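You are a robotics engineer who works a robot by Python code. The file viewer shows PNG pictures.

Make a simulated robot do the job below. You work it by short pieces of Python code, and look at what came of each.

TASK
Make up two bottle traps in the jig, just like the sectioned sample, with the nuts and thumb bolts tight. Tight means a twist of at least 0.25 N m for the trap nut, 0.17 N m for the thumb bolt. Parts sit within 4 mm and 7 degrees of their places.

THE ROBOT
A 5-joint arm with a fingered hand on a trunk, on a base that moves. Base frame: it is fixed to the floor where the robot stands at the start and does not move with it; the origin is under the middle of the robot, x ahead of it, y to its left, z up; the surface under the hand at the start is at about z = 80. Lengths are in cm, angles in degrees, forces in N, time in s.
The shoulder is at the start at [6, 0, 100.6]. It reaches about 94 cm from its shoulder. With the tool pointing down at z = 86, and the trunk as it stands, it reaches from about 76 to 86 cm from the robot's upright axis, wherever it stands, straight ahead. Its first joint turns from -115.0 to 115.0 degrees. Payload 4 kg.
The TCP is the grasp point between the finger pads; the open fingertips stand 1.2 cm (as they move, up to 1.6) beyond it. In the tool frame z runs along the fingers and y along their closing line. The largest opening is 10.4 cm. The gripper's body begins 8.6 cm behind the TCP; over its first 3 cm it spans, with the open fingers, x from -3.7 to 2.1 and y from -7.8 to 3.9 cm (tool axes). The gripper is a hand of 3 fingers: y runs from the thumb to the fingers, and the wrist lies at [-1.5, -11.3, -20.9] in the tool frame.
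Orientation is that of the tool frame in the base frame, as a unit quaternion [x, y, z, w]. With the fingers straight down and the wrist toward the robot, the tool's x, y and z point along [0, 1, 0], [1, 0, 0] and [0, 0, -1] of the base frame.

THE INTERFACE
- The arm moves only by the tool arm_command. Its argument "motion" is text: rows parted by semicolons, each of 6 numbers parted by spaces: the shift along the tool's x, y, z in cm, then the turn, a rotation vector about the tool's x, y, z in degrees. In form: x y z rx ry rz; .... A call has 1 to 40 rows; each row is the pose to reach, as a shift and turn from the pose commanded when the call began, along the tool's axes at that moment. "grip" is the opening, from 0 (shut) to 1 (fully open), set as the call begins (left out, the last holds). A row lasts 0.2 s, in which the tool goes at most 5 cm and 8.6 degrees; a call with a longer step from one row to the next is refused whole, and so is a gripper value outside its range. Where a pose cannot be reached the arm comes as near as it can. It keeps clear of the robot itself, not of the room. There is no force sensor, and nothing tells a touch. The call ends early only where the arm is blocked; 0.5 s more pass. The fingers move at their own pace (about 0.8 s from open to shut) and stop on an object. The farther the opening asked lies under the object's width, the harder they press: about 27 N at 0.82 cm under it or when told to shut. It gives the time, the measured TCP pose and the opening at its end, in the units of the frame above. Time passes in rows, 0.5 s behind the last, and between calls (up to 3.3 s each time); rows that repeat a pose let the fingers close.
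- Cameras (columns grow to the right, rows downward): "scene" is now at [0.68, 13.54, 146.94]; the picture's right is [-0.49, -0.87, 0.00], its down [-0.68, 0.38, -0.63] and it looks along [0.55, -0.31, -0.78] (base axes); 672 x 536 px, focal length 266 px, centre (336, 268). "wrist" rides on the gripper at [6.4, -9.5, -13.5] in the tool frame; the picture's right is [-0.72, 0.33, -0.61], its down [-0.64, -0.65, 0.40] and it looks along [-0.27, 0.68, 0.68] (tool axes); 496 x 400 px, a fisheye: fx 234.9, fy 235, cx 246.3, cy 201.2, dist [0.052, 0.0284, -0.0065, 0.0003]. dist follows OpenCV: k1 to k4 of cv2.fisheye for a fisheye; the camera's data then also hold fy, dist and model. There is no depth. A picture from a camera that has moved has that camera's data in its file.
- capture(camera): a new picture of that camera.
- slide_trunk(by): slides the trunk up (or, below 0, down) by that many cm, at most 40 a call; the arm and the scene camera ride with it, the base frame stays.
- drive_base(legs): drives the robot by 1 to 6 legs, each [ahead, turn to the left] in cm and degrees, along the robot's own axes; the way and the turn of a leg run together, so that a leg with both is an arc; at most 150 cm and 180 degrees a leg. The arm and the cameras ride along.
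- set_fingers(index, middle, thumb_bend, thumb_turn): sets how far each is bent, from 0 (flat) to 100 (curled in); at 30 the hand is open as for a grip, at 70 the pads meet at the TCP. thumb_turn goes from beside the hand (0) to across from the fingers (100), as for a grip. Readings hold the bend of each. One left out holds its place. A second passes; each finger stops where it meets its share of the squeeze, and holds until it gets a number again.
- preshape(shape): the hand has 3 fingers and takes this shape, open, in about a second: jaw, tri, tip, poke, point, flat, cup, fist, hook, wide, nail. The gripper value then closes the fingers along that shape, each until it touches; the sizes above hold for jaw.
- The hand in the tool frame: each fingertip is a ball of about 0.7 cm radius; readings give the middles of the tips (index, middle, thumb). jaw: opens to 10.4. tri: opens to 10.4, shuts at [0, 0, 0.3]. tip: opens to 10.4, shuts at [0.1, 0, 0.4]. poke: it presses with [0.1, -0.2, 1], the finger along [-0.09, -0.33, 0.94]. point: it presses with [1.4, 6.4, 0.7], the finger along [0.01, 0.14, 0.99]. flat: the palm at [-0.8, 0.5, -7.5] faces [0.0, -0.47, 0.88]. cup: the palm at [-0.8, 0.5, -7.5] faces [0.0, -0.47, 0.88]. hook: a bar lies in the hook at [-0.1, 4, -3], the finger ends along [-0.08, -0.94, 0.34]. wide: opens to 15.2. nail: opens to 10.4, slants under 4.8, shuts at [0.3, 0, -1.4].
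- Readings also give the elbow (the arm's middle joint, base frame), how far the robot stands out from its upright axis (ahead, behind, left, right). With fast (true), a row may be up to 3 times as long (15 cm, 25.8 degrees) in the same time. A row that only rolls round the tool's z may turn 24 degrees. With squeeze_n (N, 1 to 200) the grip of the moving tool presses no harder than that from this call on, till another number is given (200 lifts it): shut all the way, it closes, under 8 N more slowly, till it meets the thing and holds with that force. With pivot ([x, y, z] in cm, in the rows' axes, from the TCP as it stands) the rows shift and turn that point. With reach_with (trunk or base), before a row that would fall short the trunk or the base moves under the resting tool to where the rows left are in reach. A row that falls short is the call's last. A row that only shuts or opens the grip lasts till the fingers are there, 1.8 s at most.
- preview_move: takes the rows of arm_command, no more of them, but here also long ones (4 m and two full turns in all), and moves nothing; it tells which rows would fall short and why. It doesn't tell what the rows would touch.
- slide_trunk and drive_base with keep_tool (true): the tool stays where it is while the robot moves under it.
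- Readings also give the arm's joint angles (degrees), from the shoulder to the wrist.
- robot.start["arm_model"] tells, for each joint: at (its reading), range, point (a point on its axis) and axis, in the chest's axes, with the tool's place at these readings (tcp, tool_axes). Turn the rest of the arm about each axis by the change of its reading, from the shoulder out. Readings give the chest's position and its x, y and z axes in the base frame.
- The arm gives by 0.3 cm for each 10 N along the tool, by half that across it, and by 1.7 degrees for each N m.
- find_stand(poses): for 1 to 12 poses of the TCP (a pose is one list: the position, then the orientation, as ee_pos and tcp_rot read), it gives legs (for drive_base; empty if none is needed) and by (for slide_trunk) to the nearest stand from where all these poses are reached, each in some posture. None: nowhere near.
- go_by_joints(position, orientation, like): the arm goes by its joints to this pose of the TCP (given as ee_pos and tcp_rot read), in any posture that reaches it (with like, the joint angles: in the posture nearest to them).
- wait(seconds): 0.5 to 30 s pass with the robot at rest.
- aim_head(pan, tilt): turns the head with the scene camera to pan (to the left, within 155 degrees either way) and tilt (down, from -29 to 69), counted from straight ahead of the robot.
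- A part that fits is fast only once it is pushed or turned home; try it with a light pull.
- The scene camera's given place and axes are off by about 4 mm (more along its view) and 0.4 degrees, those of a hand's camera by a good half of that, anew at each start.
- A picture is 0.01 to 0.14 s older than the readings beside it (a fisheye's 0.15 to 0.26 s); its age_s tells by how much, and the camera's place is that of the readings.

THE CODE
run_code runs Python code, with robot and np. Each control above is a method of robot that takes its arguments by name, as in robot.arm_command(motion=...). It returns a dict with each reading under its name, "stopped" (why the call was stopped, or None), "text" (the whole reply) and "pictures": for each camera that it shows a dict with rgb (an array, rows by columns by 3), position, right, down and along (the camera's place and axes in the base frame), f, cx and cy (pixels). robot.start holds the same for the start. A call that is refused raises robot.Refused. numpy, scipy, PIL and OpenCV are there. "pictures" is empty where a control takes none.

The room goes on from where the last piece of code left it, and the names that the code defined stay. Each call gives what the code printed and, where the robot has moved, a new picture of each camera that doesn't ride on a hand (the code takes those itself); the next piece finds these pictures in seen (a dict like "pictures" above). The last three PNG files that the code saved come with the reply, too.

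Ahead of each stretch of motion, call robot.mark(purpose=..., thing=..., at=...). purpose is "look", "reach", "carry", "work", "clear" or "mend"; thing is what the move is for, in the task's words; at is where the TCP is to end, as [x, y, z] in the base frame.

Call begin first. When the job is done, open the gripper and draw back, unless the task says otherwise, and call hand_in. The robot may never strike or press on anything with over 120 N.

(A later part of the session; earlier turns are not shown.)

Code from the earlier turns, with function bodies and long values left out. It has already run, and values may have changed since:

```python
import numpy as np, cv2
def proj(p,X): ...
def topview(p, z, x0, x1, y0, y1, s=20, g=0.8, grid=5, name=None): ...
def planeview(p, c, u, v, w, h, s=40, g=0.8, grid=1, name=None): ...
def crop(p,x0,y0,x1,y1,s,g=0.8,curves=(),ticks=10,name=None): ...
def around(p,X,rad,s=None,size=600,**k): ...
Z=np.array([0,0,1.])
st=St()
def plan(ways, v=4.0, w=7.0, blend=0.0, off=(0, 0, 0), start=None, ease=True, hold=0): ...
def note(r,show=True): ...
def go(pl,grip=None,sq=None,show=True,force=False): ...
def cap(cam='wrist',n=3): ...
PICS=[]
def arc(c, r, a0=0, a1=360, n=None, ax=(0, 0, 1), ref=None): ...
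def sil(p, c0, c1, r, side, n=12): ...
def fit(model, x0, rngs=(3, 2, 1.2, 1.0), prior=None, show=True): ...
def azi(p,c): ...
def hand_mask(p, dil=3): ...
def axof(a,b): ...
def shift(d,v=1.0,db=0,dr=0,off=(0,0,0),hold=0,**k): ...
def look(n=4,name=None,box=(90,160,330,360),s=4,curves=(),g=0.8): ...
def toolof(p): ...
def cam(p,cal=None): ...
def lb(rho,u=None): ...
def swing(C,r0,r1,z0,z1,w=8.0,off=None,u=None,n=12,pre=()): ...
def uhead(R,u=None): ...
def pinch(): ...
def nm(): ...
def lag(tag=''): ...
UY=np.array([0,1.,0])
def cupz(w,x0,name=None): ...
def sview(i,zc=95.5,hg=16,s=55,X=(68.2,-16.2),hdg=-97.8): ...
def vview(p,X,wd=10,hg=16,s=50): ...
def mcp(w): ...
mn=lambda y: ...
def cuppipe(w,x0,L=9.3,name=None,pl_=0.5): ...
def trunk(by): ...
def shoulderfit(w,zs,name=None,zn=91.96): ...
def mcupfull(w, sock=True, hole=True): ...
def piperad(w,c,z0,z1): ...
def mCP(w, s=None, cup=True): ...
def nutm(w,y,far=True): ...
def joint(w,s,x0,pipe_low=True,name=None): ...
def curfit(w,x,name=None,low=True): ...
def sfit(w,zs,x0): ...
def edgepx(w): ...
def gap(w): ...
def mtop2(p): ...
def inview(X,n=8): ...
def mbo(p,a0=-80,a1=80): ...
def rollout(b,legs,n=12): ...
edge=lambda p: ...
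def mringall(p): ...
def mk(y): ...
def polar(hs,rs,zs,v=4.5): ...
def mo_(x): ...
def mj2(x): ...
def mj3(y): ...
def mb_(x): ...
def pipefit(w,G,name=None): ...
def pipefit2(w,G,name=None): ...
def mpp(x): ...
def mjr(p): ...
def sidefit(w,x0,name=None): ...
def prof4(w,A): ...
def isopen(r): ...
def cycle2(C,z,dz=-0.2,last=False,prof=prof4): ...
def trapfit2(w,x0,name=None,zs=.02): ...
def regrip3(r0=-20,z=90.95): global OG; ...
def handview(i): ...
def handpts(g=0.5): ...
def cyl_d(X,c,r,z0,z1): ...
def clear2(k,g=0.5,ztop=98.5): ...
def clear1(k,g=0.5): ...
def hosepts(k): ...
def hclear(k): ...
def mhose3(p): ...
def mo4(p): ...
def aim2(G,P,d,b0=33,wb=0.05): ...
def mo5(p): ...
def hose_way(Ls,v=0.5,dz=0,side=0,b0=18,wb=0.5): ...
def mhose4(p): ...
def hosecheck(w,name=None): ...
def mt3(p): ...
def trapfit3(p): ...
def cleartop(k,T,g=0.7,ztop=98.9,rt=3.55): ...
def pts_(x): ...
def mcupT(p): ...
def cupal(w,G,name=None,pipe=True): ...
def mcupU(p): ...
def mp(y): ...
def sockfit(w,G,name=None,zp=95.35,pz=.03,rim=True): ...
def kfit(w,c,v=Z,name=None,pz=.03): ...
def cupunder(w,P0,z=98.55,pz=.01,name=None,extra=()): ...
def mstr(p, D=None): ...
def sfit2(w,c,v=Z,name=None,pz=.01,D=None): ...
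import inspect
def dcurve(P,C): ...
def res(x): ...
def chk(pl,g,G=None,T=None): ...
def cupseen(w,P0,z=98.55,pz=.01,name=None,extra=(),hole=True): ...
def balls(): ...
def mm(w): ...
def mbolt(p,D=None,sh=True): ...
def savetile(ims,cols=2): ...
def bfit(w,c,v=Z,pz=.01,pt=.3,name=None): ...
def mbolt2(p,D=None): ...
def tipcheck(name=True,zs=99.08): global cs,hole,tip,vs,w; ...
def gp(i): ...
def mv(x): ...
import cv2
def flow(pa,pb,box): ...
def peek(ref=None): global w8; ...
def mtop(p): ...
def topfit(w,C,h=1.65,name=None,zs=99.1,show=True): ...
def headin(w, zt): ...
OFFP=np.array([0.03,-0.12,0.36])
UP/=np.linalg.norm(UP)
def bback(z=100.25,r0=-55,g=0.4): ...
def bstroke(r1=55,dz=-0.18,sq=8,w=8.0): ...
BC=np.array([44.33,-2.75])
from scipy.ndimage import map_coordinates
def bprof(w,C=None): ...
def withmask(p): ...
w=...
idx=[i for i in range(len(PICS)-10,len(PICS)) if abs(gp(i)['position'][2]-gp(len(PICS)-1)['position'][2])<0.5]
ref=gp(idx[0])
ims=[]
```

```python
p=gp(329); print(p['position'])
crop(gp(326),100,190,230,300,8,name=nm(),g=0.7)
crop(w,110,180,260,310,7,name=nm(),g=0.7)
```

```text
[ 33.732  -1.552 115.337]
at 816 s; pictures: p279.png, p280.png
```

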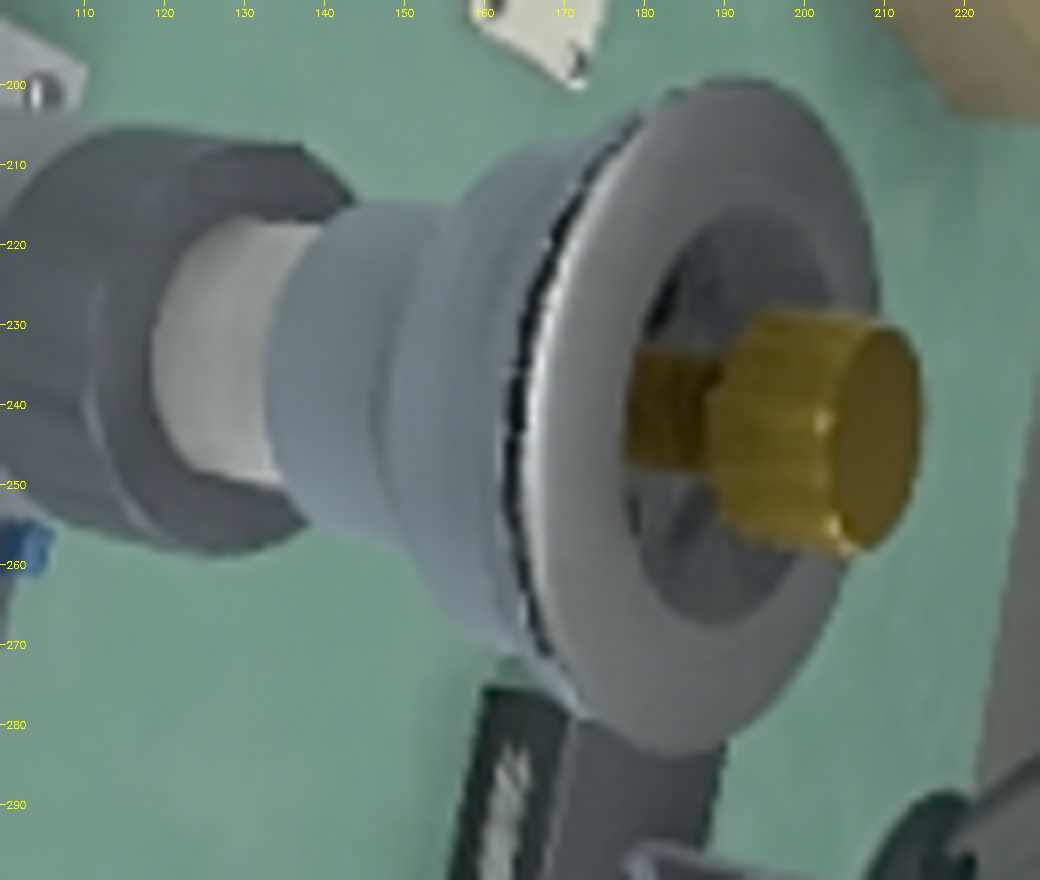

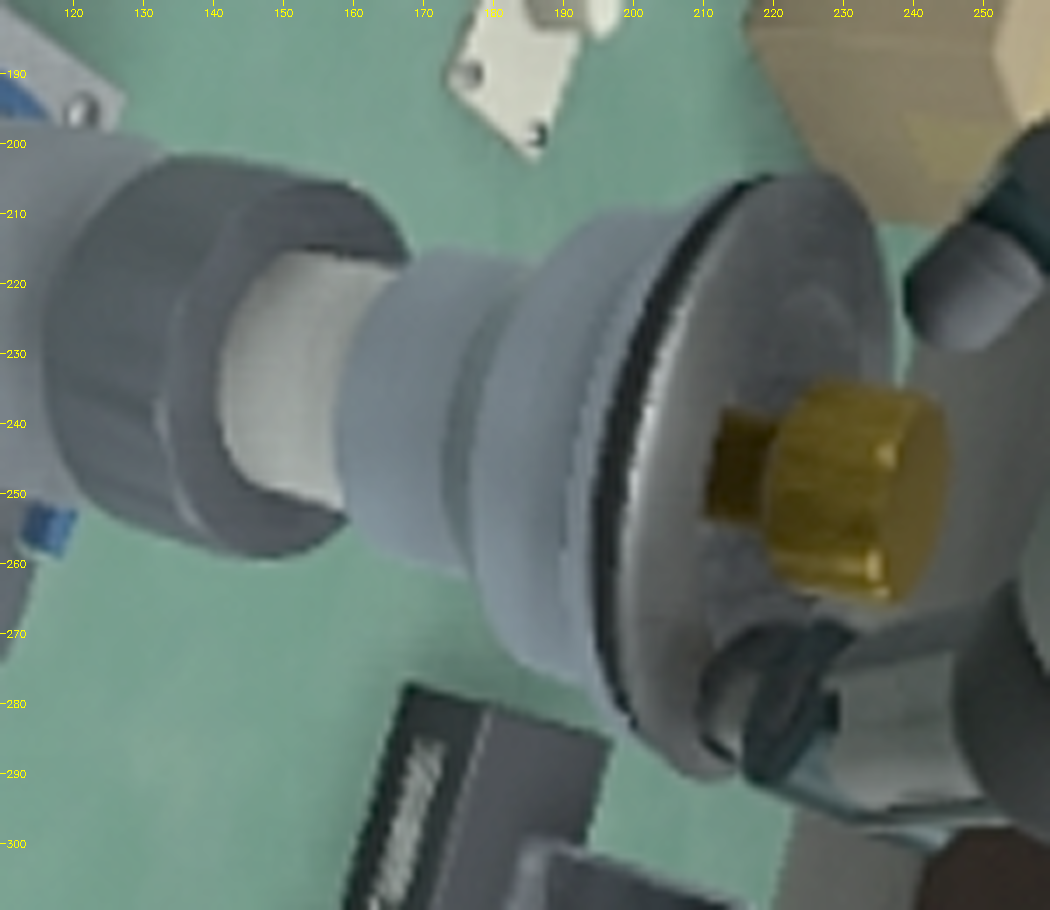

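```python
def mall(p,D=None):
    # cup flange top centre(3), tilt(2); strainer dz, side, along; bolt top dz(over cup flange), side, lean(side per cm); radii socket,bowl; z of socket foot, bowl foot
    def m(x):
        c=np.array(x[:3]); v=axof(x[3],x[4])[:,2]; az=azi(p,c); a=np.radians(az); e=np.array([np.cos(a),np.sin(a),0]); s=np.cross(Z,e)
        rso,rb,zso,zb=x[11:15] if D is None else D
        S=c+v*x[5]+s*x[6]+e*x[7]; b=c+v*x[8]+s*x[9]; vb=v+s*x[10]; vb/=np.linalg.norm(vb)
        L=[(p,sil(p,c-v*(zso-.3),c-v*(zb+.9),rso,k,5),'rgb',0) for k in (1,-1)]+[(p,sil(p,c-v*(zb-.2),c-v*1.2,rb,k,4),'rgb',0) for k in (1,-1)]
        L+=[(p,arc(c-v*zso,rso,az+135,az+225,ax=v,n=8),'rgb',0),(p,arc(c-v*zb,rb,az+100,az+125,ax=v,n=4),'rgb',0),(p,arc(c-v*zb,rb,az+235,az+260,ax=v,n=4),'rgb',0),(p,arc(c-v*zb,rb,az+160,az+200,ax=v,n=5),'L',1),(p,arc(c,3.405,az+130,az+230,ax=v,n=10),'L',1)]
        L+=[(p,arc(S,3.555,az+30,az+100,ax=v),'rgb',0),(p,arc(S,3.555,az-110,az-60,ax=v),'rgb',0),(p,arc(S+v*.085,2.198,az+168,az+192,ax=v,n=5),'rgb',0),(p,arc(S-v*.06,3.555,az+130,az+230,ax=v,n=10),'L',-1)]
        L+=[(p,arc(b,1.16,az-80,az+80,ax=vb,n=14),'rgb',0),(p,arc(b,1.16,az+120,az+240,ax=vb,n=10),'rgb',0)]+[(p,sil(p,b-vb*.15,b-vb*1.2,1.22,k,5),'rgb',0) for k in (1,-1)]+[(p,sil(p,b-vb*1.85,b-vb*2.3,.67,k,4),'rgb',0) for k in (1,-1)]
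        return L
    return m
res={}
for i in (326,333):
    p=dict(gp(i)); p.pop('mask',None)
    y0=-2.72 if i==326 else -2.85
    x=fit(mall(p),[44.35,y0,98.6,0,0,.55,0,0,2.22,0,0,2.0,2.78,4.9,2.4],prior=[.2,.3,.3,1.5,1.5,.2,.2,.2,.3,.3,.1,.2,.2,.5,.5],rngs=(4,3,2,1.2,1))
    res[i]=x; around(p,x[:3]-Z*1.2,5.5,size=900,curves=[k[1][0] for k in mall(p)(x)],name=nm(),g=0.7)
```

```text
fit [44.807 -2.72  98.359  0.044  0.628  0.808  0.021 -0.577  2.236 -0.005  0.002  2.04   2.743  5.32   2.243] sd [0.116 0.009 0.085 0.15  0.223 0.084 0.011 0.11  0.032 0.017 0.007 0.02  0.021 0.044 0.026] n 128 med 0.15 per curve [(4, 5), (5, 5), (4, 4), (4, 4), (4, 8), (4, 4), (4, 4), (4, 5), (10, 10), (11, 11), (8, 8), (5, 5), (10, 10), (14, 14), (10, 10), (3, 5), (2, 5), (3, 4), (4, 4)]
fit [45.044 -2.795 98.328 -0.2    0.143  0.871 -0.054 -0.632  2.298 -0.015  0.009  2.005  2.864  5.104  2.254] sd [0.132 0.012 0.075 0.166 0.212 0.078 0.015 0.138 0.035 0.02  0.009 0.018 0.025 0.038 0.021] n 128 med 0.18 per curve [(5, 5), (5, 5), (1, 4), (4, 4), (7, 8), (1, 4), (2, 4), (5, 5), (10, 10), (11, 11), (7, 8), (5, 5), (10, 10), (14, 14), (9, 10), (5, 5), (4, 5), (4, 4), (4, 4)]
at 816 s; pictures: p281.png, p282.png
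```

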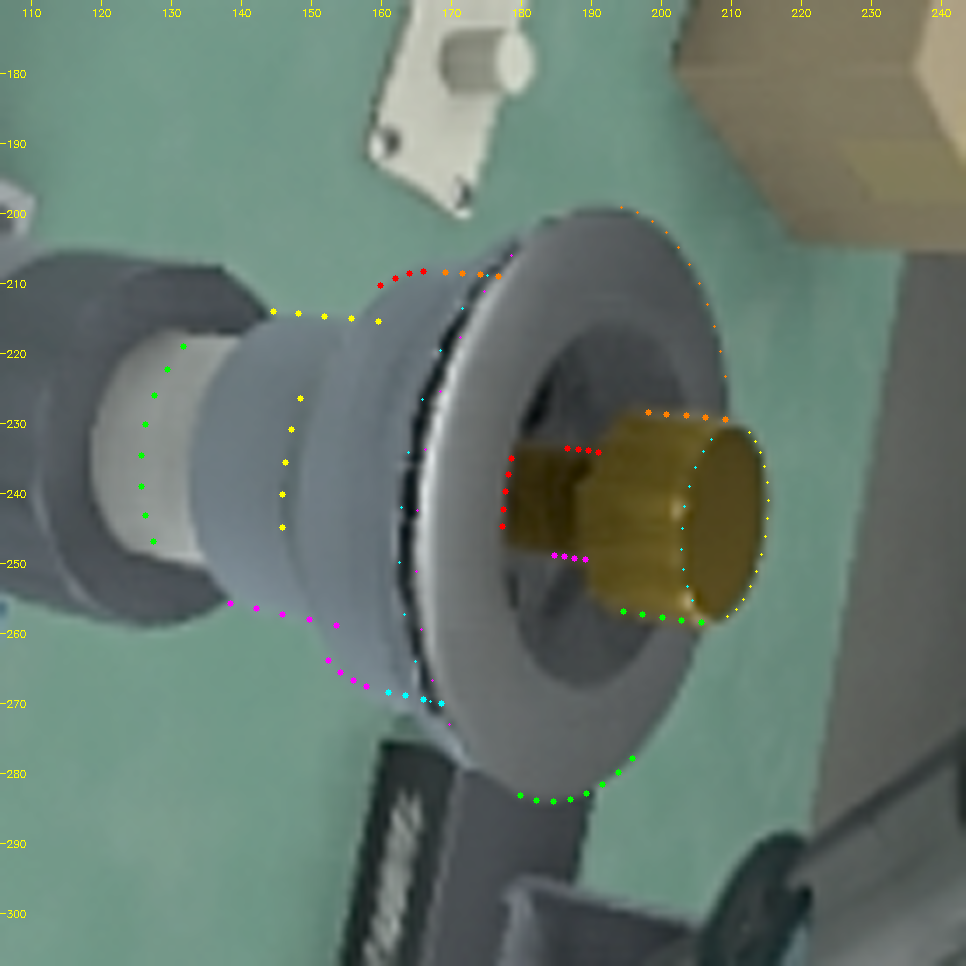

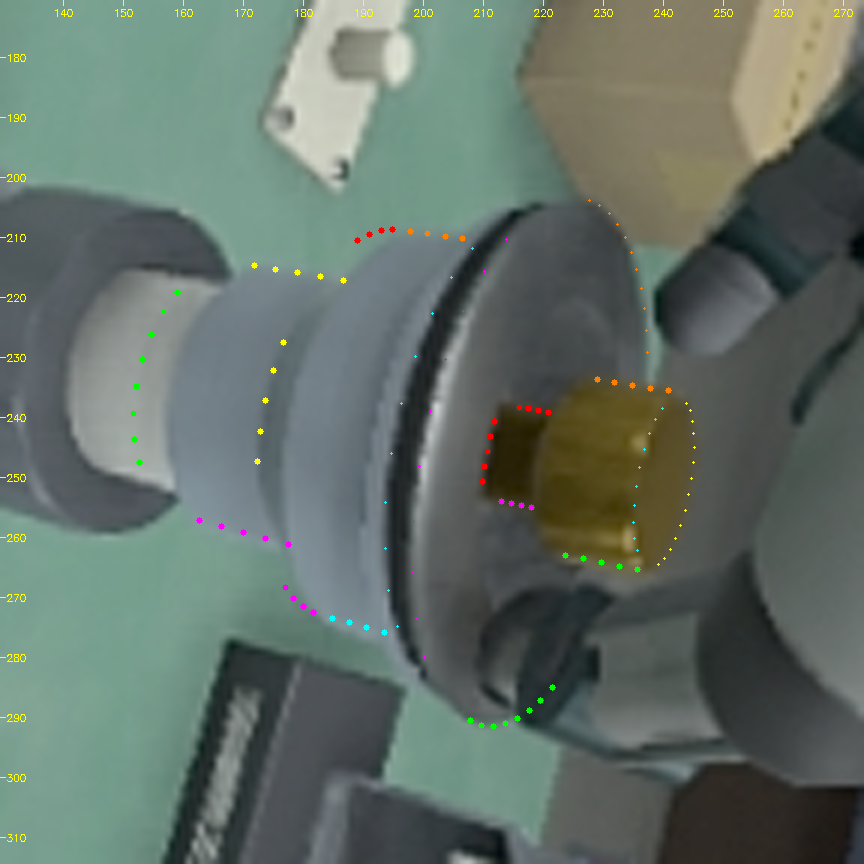

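```python
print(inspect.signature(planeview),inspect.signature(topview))
def floorview(w,C,zf=97.43):
    return planeview(w,np.array([C[0],C[1],zf]),np.array([0,-1.,0]),np.array([1.,0,0]),8,8,s=60,g=0.6)
w0=gp(325)
ok=bstroke(-12,-0.15); wa=look(4)
c=st.P+st.R@OFFP
go(swing(BC,st.rho,18,c[2],c[2]-0.05,off=OFFP,u=UP,w=6,n=4),show=False); lag(); wb=look(4)
savetile([floorview(gp(315),(44.2,-2.87)),floorview(w0,(44.25,-2.65)),floorview(wa,BC),floorview(wb,BC)])
```

```text
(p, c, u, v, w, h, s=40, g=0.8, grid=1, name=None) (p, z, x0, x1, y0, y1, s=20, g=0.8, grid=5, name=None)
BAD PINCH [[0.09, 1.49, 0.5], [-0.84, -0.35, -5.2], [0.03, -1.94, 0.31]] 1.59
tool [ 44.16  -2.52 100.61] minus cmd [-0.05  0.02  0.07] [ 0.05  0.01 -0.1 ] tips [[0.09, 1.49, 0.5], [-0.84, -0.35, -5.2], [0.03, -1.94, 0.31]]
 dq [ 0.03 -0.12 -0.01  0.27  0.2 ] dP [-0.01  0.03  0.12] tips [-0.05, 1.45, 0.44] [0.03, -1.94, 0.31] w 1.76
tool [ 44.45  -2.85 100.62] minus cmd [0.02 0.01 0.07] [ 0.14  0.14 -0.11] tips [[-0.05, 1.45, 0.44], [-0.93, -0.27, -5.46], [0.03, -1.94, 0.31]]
at 821 s; pictures: scene, p283.png
```

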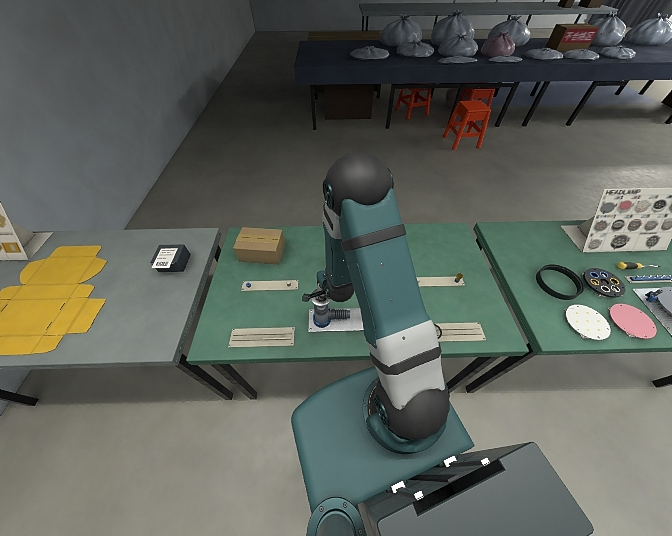

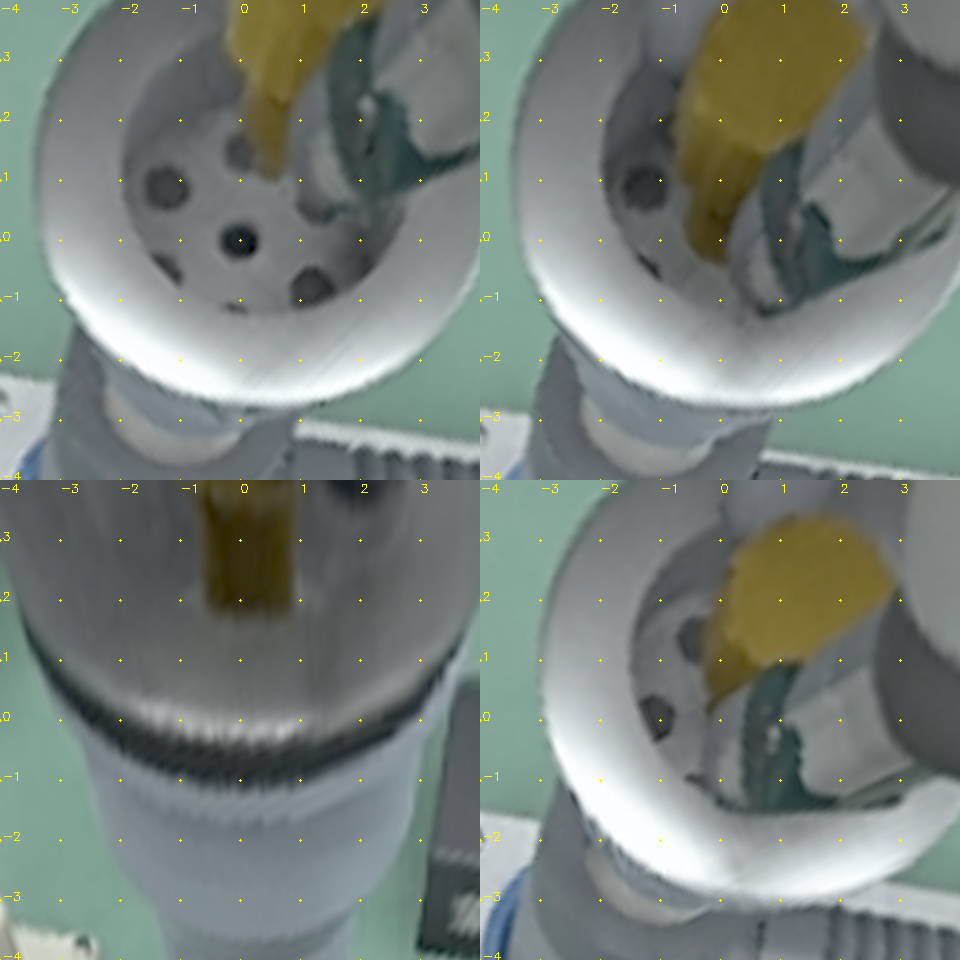

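```python
c=st.P+st.R@OFFP; h0=uhead(st.R,UP)
go(swing(BC,st.rho,36,c[2],c[2]-0.03,off=OFFP,u=UP,w=6,n=3),show=False); lag(); print(h0-uhead(st.R,UP)); wc=look(4)
def sview(w):
    c,v,_=sfit2(w,np.array([44.35,-2.95,99.1]),Z,pz=.01); return planeview(w,c-v*1.668,np.array([0,-1.,0]),np.array([1.,0,0]),7,7,s=80,g=0.6)
savetile([sview(wb),sview(wc)])
```

```text
dq [ 0.    0.06 -0.1  -0.06  0.3 ] dP [-0.08  0.01  0.03] tips [-0.05, 1.45, 0.44] [0.14, -1.91, 0.34] w 1.63
14.69164845634417
tool [ 44.37  -2.9  100.52] minus cmd [-0.01  0.05  0.03] [ 0.2   0.04 -0.16] tips [[-0.05, 1.45, 0.44], [-0.85, -0.29, -5.61], [0.14, -1.91, 0.34]]
fit [44.279 -3.167 99.101  1.807 -2.521] sd [0.006 0.004 0.006 0.296 0.163] n 72 med 0.11 per curve [(15, 33), (21, 25), (15, 30), (9, 23), (0, 6), (0, 8), (7, 21)]
strainer [44.28 -3.17 99.1 ] v [-0.044 -0.032  0.999] {'c': array([-0.623, -0.173,  1.423]), 'v': array([ 0.164, -0.032, -0.986])} tips r,z [(1.7, 1.01), (1.38, 6.9), (1.79, 1.25)]
fit [44.132 -3.211 99.101  2.85  -3.09 ] sd [0.006 0.004 0.005 0.331 0.164] n 58 med 0.11 per curve [(18, 33), (15, 25), (13, 30), (1, 23), (0, 6), (0, 8), (6, 21)]
strainer [44.13 -3.21 99.1 ] v [-0.054 -0.05   0.997] {'c': array([-0.918, -0.144,  1.143]), 'v': array([ 0.349, -0.028, -0.937])} tips r,z [(1.72, 0.92), (2.29, 6.35), (1.87, 1.17)]
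at 823 s; pictures: scene, p284.png
```

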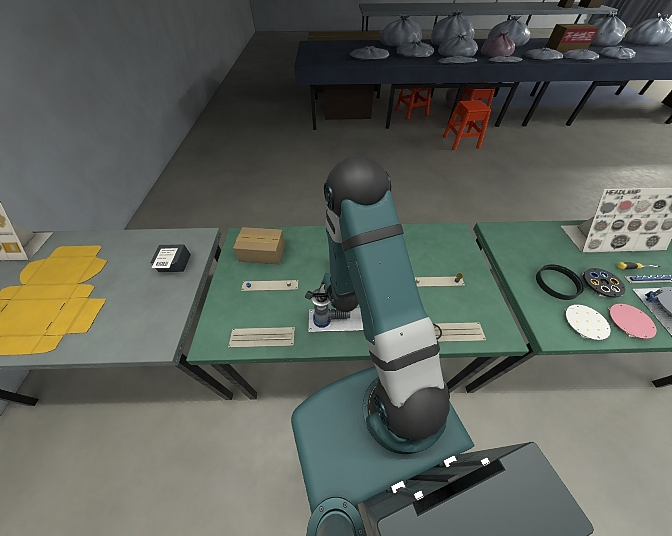

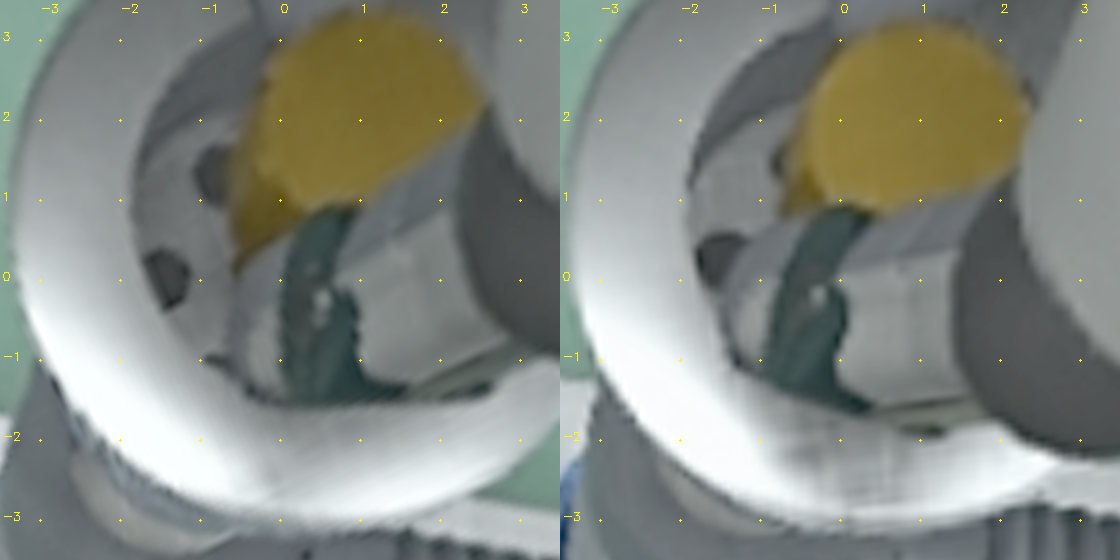

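```python
bback(z=100.35); w=look(6); x,b=topfit(w,BC); print(bprof(w))
REF=gp(327)
def rel(p,ref=None):
    ref=REF if ref is None else ref
    f,cc=flow(ref,p,(165,204,192,280)); M=np.array([[1,0,f[0]],[0,1,f[1]]],np.float32)
    im=cv2.warpAffine(np.asarray(p['rgb'],np.float32),M,(496,400),flags=cv2.INTER_CUBIC|cv2.WARP_INVERSE_MAP).clip(0,255)
    Y=(im[...,0]+im[...,1]-2*im[...,2])/(im.sum(2)+20); L=im.mean(2)
    xs=np.arange(185,260,.05); pr=0; pl_=0
    for k in (-3,-1.5,0,1.5,3):
        ys=243+(xs-211)*0.19+k; pr=pr+map_coordinates(Y,[ys,xs],order=1)/5; pl_=pl_+map_coordinates(L,[ys,xs],order=1)/5
    i=np.where(pr>0.5*(np.median(pr[(xs>238)&(xs<242)])+np.median(pr[xs>252])))[0]
    q=dict(p); q['rgb']=im
    print('cup flow',f,cc,'shank start %.2f top edge %.2f'%(xs[i[0]],xs[i[-1]]))
    return q
for i in (327,330,331,332,333): rel(gp(i))
q=rel(w); crop(q,185,195,263,295,7,g=0.7,name=nm())
```

```text
tool [ 44.16  -2.48 100.65] minus cmd [-0.05  0.05  0.01] [ 0.1   0.04 -0.11] tips [[0.02, 2.83, 0.36], [-0.93, -0.35, -4.67], [0.0, -2.88, 0.29]]
fit [44.376 -2.844 99.149 -0.336 -1.262  1.655  0.02   0.001] sd [0.129 0.027 0.063 0.327 0.287 0.024 0.018 0.023] n 54 med 0.15 per curve [(12, 13), (0, 12), (6, 7), (2, 7), (1, 6), (0, 6), (11, 14), (9, 10), (5, 5), (0, 5)]
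rim [44.38 -2.84 99.15] v [-0.022  0.006  1.   ] bolt over rim 1.655 side 0.02 top [ 44.34  -2.81 100.8 ] az 2
(np.float64(1.656), np.float64(-0.9), np.float64(1.96), np.float64(2.86), [44.38, -2.84, 99.15], np.float64(0.02))
cup flow [0. 0.] 1.0 shank start 211.60 top edge 246.15
cup flow [-2.09  0.16] 0.964 shank start 212.75 top edge 246.25
cup flow [-2.31  1.54] 0.939 shank start 213.55 top edge 246.55
cup flow [-1.89 -0.08] 0.969 shank start 213.20 top edge 246.20
cup flow [-1.76  1.51] 0.928 shank start 213.25 top edge 246.05
cup flow [-1.7   2.34] 0.863 shank start 211.40 top edge 245.10
at 826 s; pictures: scene, p285.png
```

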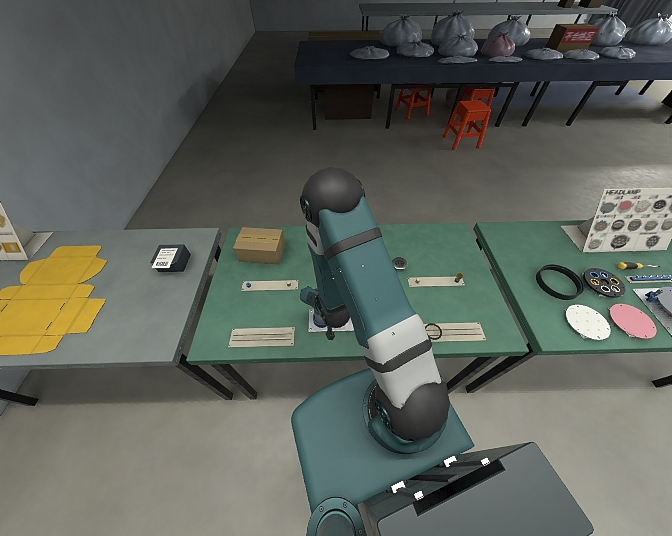

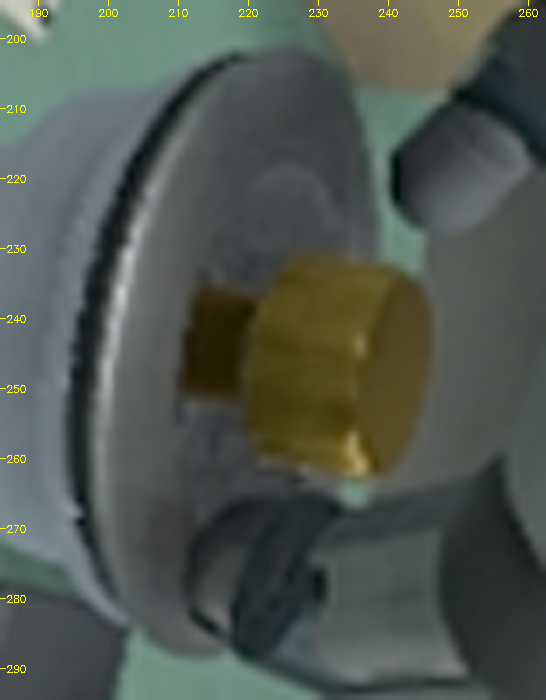

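```python
BC=np.array([44.34,-2.79])
def bswing(r1,z1,w=8.0,pre=(),n=8,z0=None):
    c=st.P+st.R@OFFP
    go(swing(BC,st.rho,r1,c[2] if z0 is None else z0,z1,off=OFFP,u=UP,w=w,pre=pre,n=n),show=False); lag('rho %.0f'%r1)
go(shift((0,0,0)),grip=0,sq=20,show=False); print(st.r['fingertips'])
go(shift((0,0,-0.42),v=0.3),show=False); lag('pressed')
bswing(-5,99.93); wa=look(4)
bswing(20,99.9,n=4); wb=look(4)
savetile([sview(wa),sview(wb)])
```

```text
[[0.15, 1.44, 0.34], [-0.87, -0.29, -4.97], [0.12, -1.92, 0.2]]
pressed dq [-0.01 -0.19  0.2  -0.14  0.2 ] dP [-0.16  0.03  0.22] tips [0.02, 1.22, 0.3] [-0.03, -1.89, 0.23] w 1.74
rho -5 dq [ 0.09 -0.13 -0.08  0.31  0.1 ] dP [-0.1   0.08  0.16] tips [0.07, 0.66, 0.38] [0.08, -0.72, 0.3] w 0.17
tool [ 44.41  -2.74 100.4 ] minus cmd [-0.04  0.03  0.11] [ 0.06  0.14 -0.11] tips [[0.07, 0.66, 0.38], [-0.91, -0.41, -4.85], [0.08, -0.72, 0.3]]
rho 20 dq [ 0.03 -0.3   0.14  0.03  0.1 ] dP [-0.11  0.04  0.37] tips [0.18, 0.05, 0.31] [-0.38, -0.35, 0.23] w 0.0
tool [ 44.45  -2.83 100.49] minus cmd [0.   0.07 0.25] [ 0.01 -0.11 -0.04] tips [[0.18, 0.05, 0.31], [-0.85, -0.3, -5.81], [-0.38, -0.35, 0.23]]
fit [44.23  -2.777 99.101  6.54   3.642] sd [0.012 0.012 0.009 0.502 0.258] n 38 med 0.18 per curve [(4, 33), (6, 25), (3, 30), (15, 23), (0, 6), (3, 8), (2, 21)]
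strainer [44.23 -2.78 99.1 ] v [ 0.063 -0.114  0.991] {'c': array([ 0.083, -0.202,  1.295]), 'v': array([-0.179,  0.041, -0.983])} tips r,z [(0.35, 0.96), (0.53, 7.15), (0.33, 1.12)]
fit [44.529 -2.988 99.101  4.324 -5.239] sd [0.018 0.016 0.011 0.731 0.572] n 39 med 0.23 per curve [(6, 33), (9, 25), (6, 30), (10, 23), (0, 6), (3, 8), (0, 21)]
strainer [44.53 -2.99 99.1 ] v [-0.091 -0.075  0.993] {'c': array([-0.446,  0.074,  1.33 ]), 'v': array([ 0.136, -0.07 , -0.988])} tips r,z [(0.48, 1.09), (1.38, 7.03), (0.36, 1.13)]
at 833 s; pictures: scene, p286.png
```

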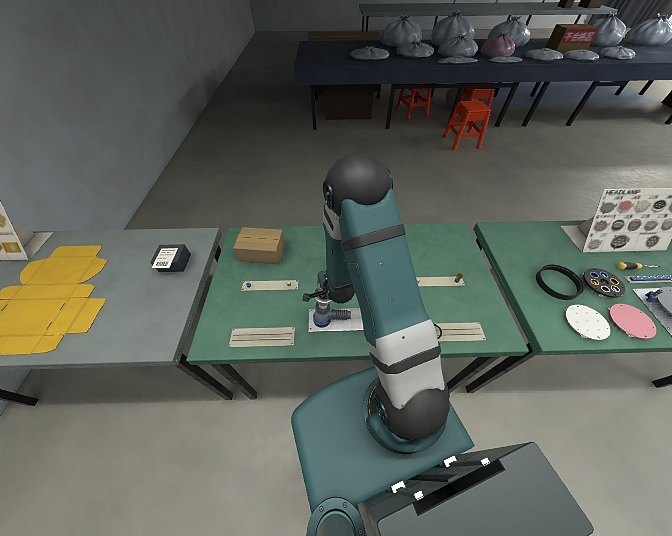

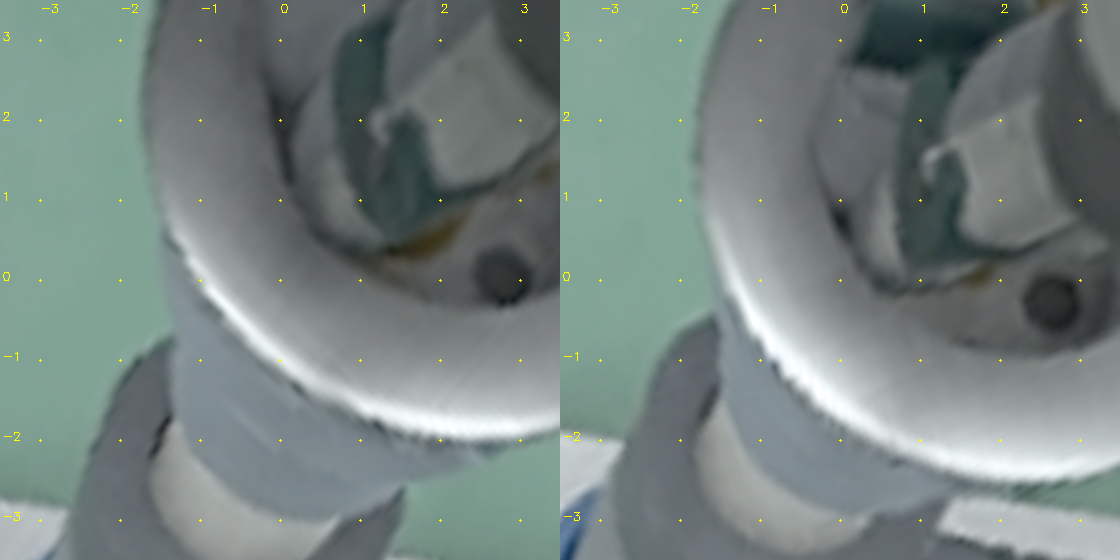

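```python
w=look(4,name=nm(),box=(120,160,340,390),s=4.5)
S=cap('scene',4); s=cam(S); around(s,np.array([44,-8,90]),16,size=700,name=nm())
print(st.P,st.beta,st.rho)
```

```text
tool [ 44.45  -2.83 100.49] minus cmd [0.   0.07 0.25] [ 0.01 -0.11 -0.04] tips [[0.18, 0.05, 0.31], [-0.85, -0.3, -5.81], [-0.38, -0.35, 0.23]]
[ 44.446  -2.907 100.246] 39.46916607538229 20.0
at 833 s; pictures: p287.png, p288.png
```

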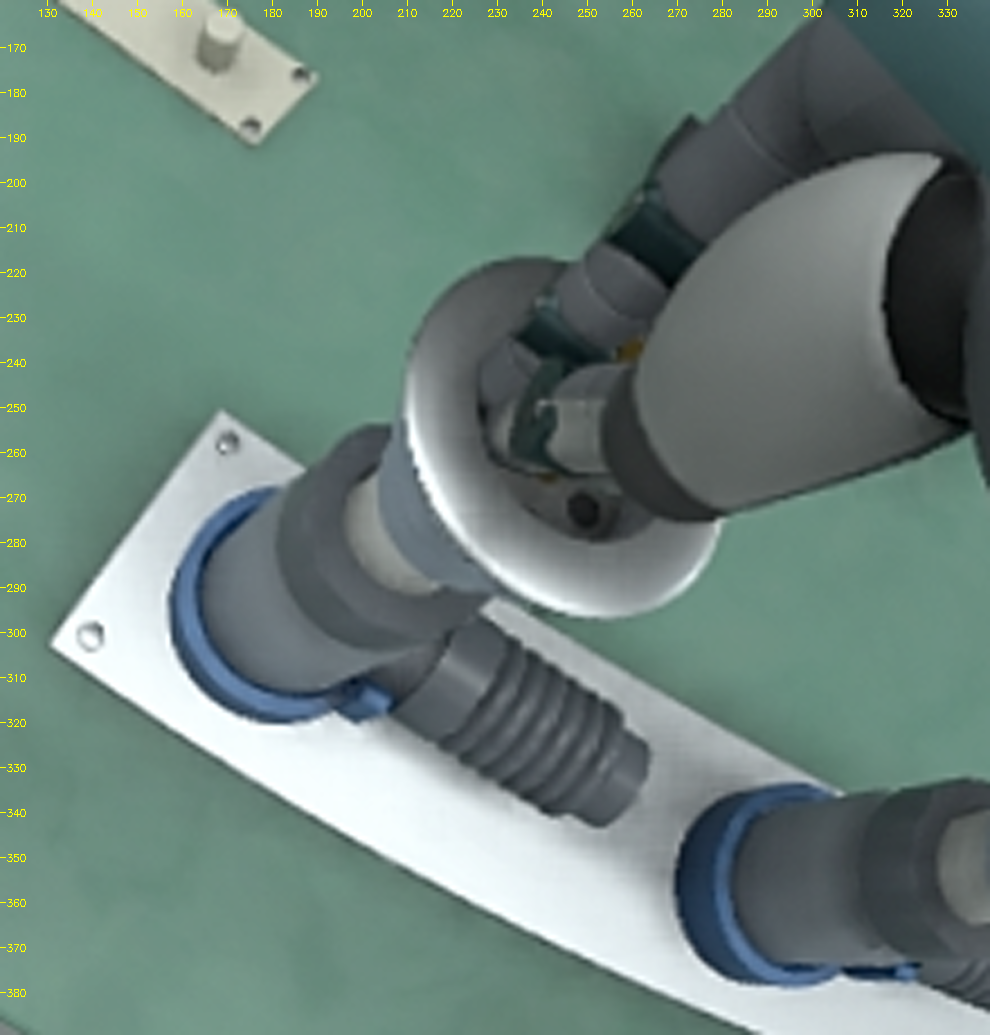

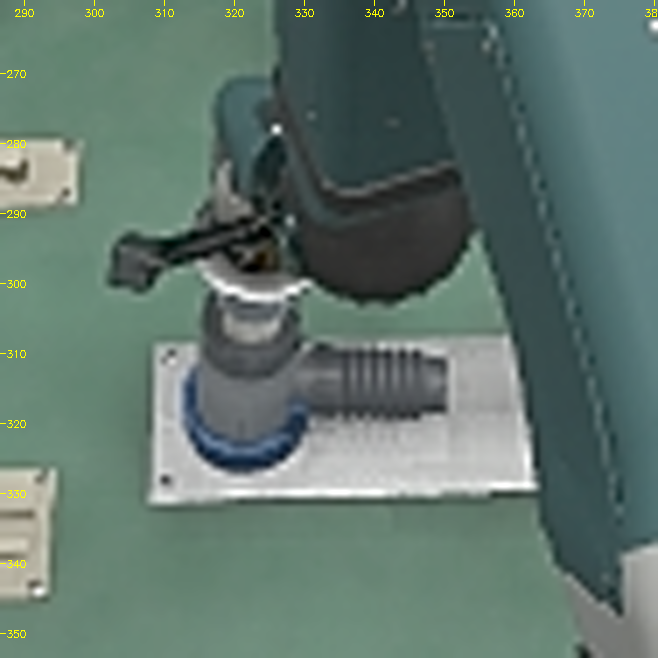

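```python
robot.mark(purpose='mend',thing='thumb bolt',at=list((st.P+[0,0,.7]).round(1)))
go(shift((0,0,0.7),v=0.25),grip=0.42,show=False)
w=look(4,name=nm(),box=(120,160,340,390),s=4.5)
```

```text
tool [ 44.37  -2.8  100.97] minus cmd [-0.07  0.11  0.03] [0.06 0.   0.  ] tips [[-0.05, 2.96, 0.36], [-0.78, -0.34, -4.66], [-0.03, -3.0, 0.22]]
at 835 s; pictures: scene, p289.png
```

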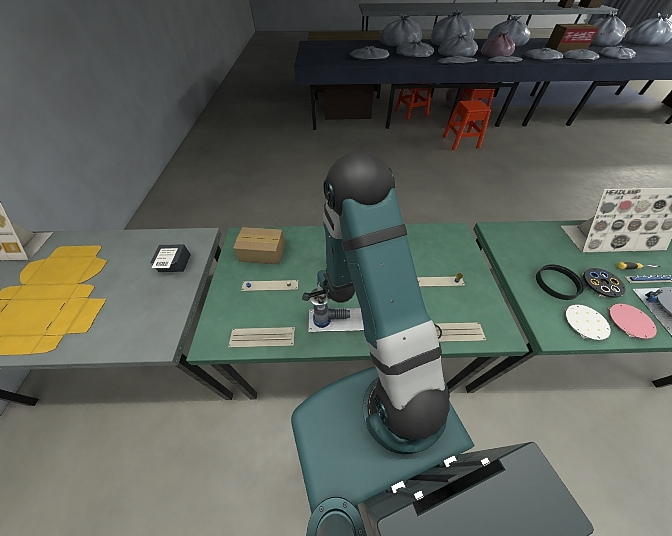

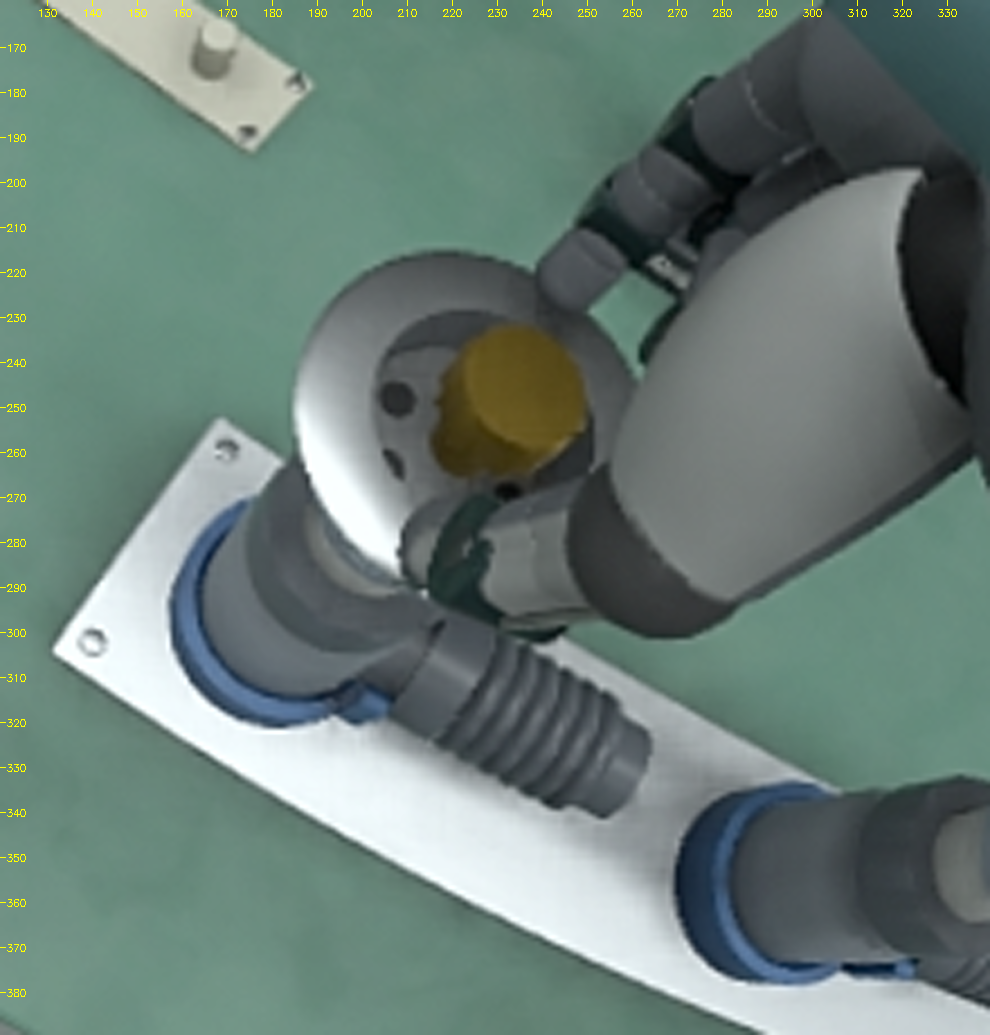

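```python
cs,vs,_=sfit2(w,np.array([44.35,-2.8,99.1]),Z,pz=.05)
c,v,G=bfit(w,np.array([44.35,-2.8,100.75]))
Pt,Rt=toolof(w); print('pinch now',(Pt+Rt@OFFP).round(2))
```

```text
fit [44.467 -2.606 99.268 -1.115 -0.291] sd [0.035 0.007 0.055 0.392 0.32 ] n 71 med 0.14 per curve [(16, 33), (13, 25), (20, 30), (10, 23), (1, 6), (0, 8), (6, 21)]
strainer [44.47 -2.61 99.27] v [-0.005  0.019  1.   ] {'c': array([-0.176,  0.056,  1.707]), 'v': array([ 0.237,  0.006, -0.972])} tips r,z [(2.9, 1.36), (2.14, 6.04), (3.07, 1.46)]
fit [ 44.565  -2.746 100.751   0.141   0.038] sd [0.009 0.008 0.007 0.264 0.215] n 39 med 0.15 per curve [(14, 14), (9, 10), (4, 5), (3, 5), (4, 4), (0, 4)]
bolt [ 44.56  -2.75 100.75] v [ 0.001 -0.002  1.   ] {'c': array([0.02 , 0.183, 0.234]), 'v': array([ 0.216,  0.013, -0.976])} tips r,z [(2.78, -0.1), (1.93, 4.6), (3.18, -0.04)]
pinch now [ 44.27  -2.68 100.63]
at 835 s; pictures: none, as the robot has not moved
```

```python
robot.mark(purpose='work',thing='thumb bolt',at=[44.5,-2.8,100.7])
BC=np.array([44.52,-2.8])
go(plan([(*BC,100.28,st.beta,st.rho,0.3)],off=OFFP),show=False)
go(shift((0,0,0)),grip=0,sq=6,show=False); wa=look(4); lag()
go(shift((0,0,0.55),v=0.3),show=False); wb=look(4); lag()
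print('rim',flow(wa,wb,(184,214,222,240)),'jig',flow(wa,wb,(130,250,175,310)),'bolt',flow(wa,wb,(222,228,254,250)))
savetile([crop(wa,165,205,275,315,5,g=0.7),crop(wb,165,205,275,315,5,g=0.7)])
```

```text
tool [ 44.53  -2.91 100.68] minus cmd [-0.09  0.01  0.05] [ 0.04 -0.05  0.06] tips [[0.01, 1.51, 0.42], [-0.74, -0.34, -4.95], [0.01, -2.0, 0.34]]
 dq [-0.03 -0.01  0.08 -0.21  0.  ] dP [-0.15 -0.    0.01] tips [0.01, 1.51, 0.42] [0.01, -2.0, 0.34] w 2.11
tool [ 44.63  -2.89 101.22] minus cmd [0.   0.03 0.04] [ 0.01 -0.01  0.08] tips [[0.01, 1.51, 0.42], [-0.8, -0.3, -5.77], [0.01, -2.0, 0.34]]
 dq [-0.03  0.08 -0.08 -0.03  0.  ] dP [0.09 0.09 0.05] tips [0.01, 1.51, 0.42] [0.01, -2.0, 0.34] w 2.06
rim (array([-0.14,  0.6 ], dtype=float32), 0.992) jig (array([-0.46,  1.38], dtype=float32), 0.992) bolt (array([0.1 , 0.84], dtype=float32), 0.91)
at 838 s; pictures: scene, p290.png
```

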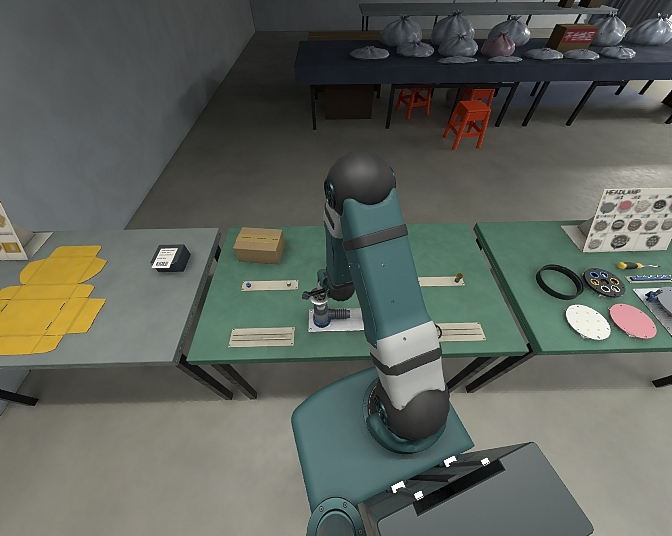

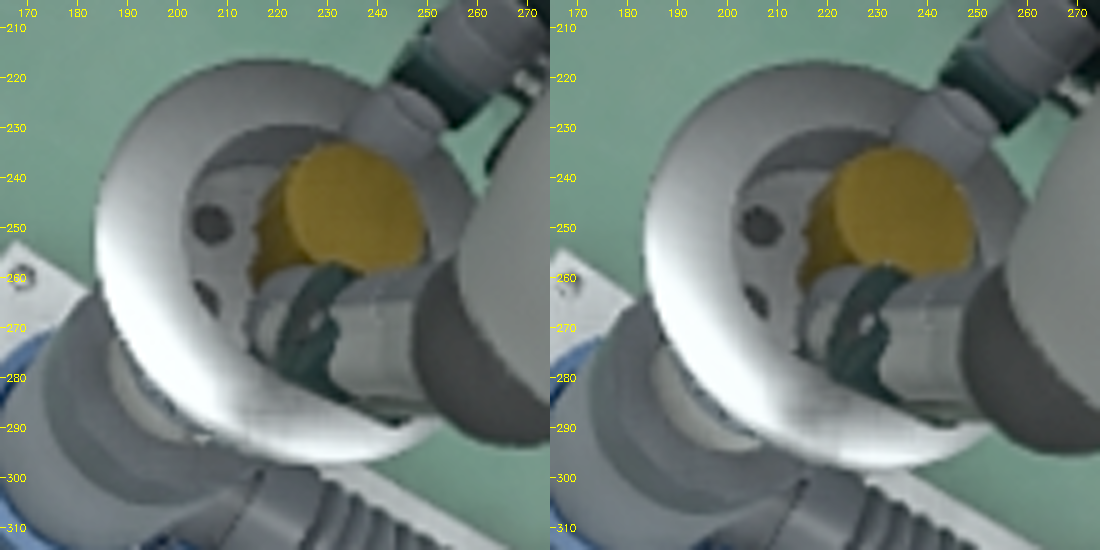

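```python
go(shift((0,0,-0.62),v=0.3),show=False)
c0=st.P+st.R@OFFP
pl=plan([(c0[0],c0[1],c0[2]+0.2,st.beta,st.rho,0.3),(c0[0],c0[1],c0[2]+1.5,st.beta,st.rho,1.0)]+[(*BC,102.4,lb(r,UY),r) for r in (5,-10,-28)],off=OFFP,w=8,v=3,blend=0.3)
go(shift((0,0,0)),grip=0.4,sq=10,show=False)
go(pl,show=False)
r=robot.preshape(shape='tri'); note(r); print(r['fingertips'],r['bend'])
w=look(4); x,b=topfit(w,BC,name=nm())
```

```text
t 844.2 stopped None ee [44.46, -2.78, 102.79] err [-0.11 -0.12  0.04] rot err [ 0.  -0.1  0. ] w 9.43 bend [31.0, 35.0, 33.0, 98.0] q [ -4.8  36.1 136.2 -33.  -28.1] H 132.48
[[0.75, 5.8, 0.35], [-1.03, 5.24, 0.5], [0.01, -5.93, 0.15]] [31.0, 35.0, 33.0, 98.0]
tool [ 44.5   -2.68 102.75] minus cmd [-0.07 -0.02 -0.01] [ 0.   -0.14  0.02] tips [[0.75, 5.8, 0.35], [-1.03, 5.24, 0.5], [0.01, -5.93, 0.15]]
fit [44.382 -2.664 99.241 -0.52   0.053  1.595 -0.084  0.   ] sd [0.03  0.006 0.031 0.236 0.285 0.022 0.01  0.02 ] n 89 med 0.14 per curve [(13, 13), (8, 12), (7, 7), (7, 7), (6, 6), (6, 6), (14, 14), (10, 10), (5, 5), (5, 5)]
rim [44.38 -2.66 99.24] v [0.001 0.009 1.   ] bolt over rim 1.595 side -0.08 top [ 44.37  -2.73 100.84] az -10
at 844 s; pictures: scene, p291.png
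```

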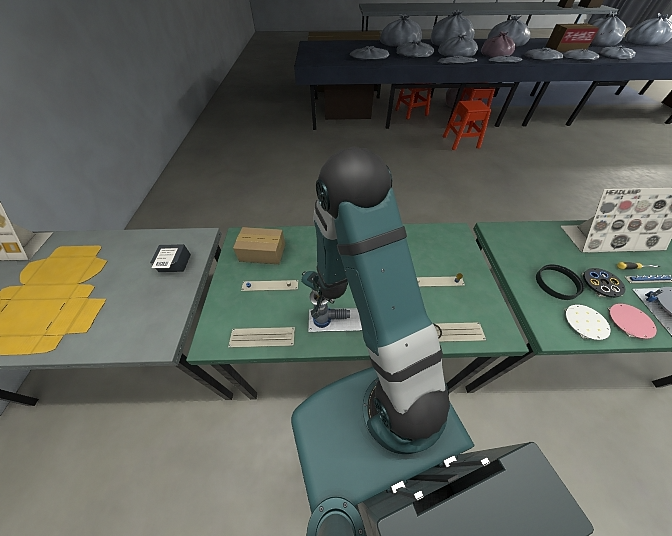

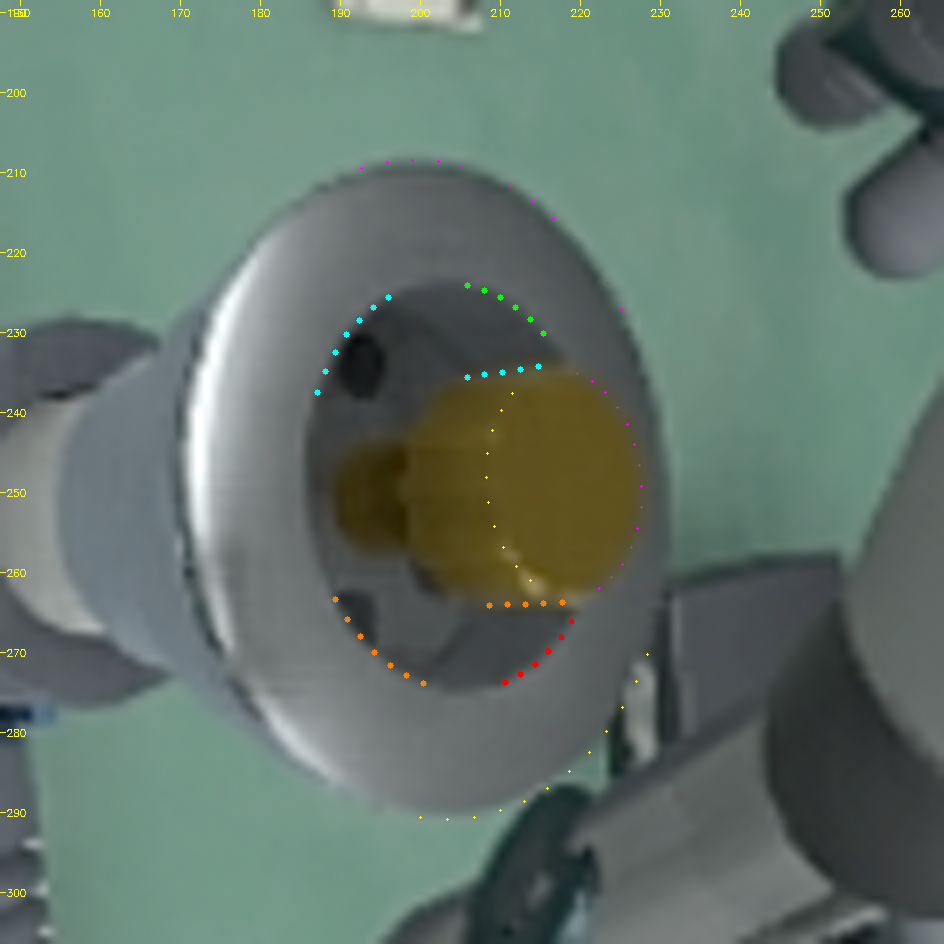

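```python
OG3=np.array([-0.15,-0.2,0.35]); BC=np.array([44.42,-2.74])
go(plan([(*BC,100.35,lb(-28,UY),-28,1.0)],off=OG3),grip=0.4,show=False)
w=look(4); x,b=topfit(w,BC,name=nm()); Pt,Rt=toolof(w); print('grip centre',(Pt+Rt@OG3).round(2)); print(balls().round(2))
```

```text
tool [ 44.39  -2.49 100.64] minus cmd [-0.03 -0.07  0.  ] [ 0.12 -0.22 -0.2 ] tips [[0.86, 2.8, 0.46], [-0.89, 2.79, 0.34], [-0.06, -2.96, 0.25]]
fit [44.386 -2.692 99.123  0.56   0.308  1.709 -0.068  0.002] sd [0.102 0.008 0.098 0.472 0.411 0.035 0.015 0.023] n 56 med 0.15 per curve [(11, 13), (0, 12), (7, 7), (1, 7), (4, 6), (0, 6), (12, 14), (8, 10), (5, 5), (0, 5)]
rim [44.39 -2.69 99.12] v [ 0.005 -0.01   1.   ] bolt over rim 1.709 side -0.07 top [ 44.39  -2.78 100.83] az -11
grip centre [ 44.39  -2.81 100.35]
[[ 46.22  -0.25  99.95]
 [ 47.19  -1.56 100.6 ]
 [ 42.12  -4.38 100.41]]
at 846 s; pictures: scene, p292.png
```

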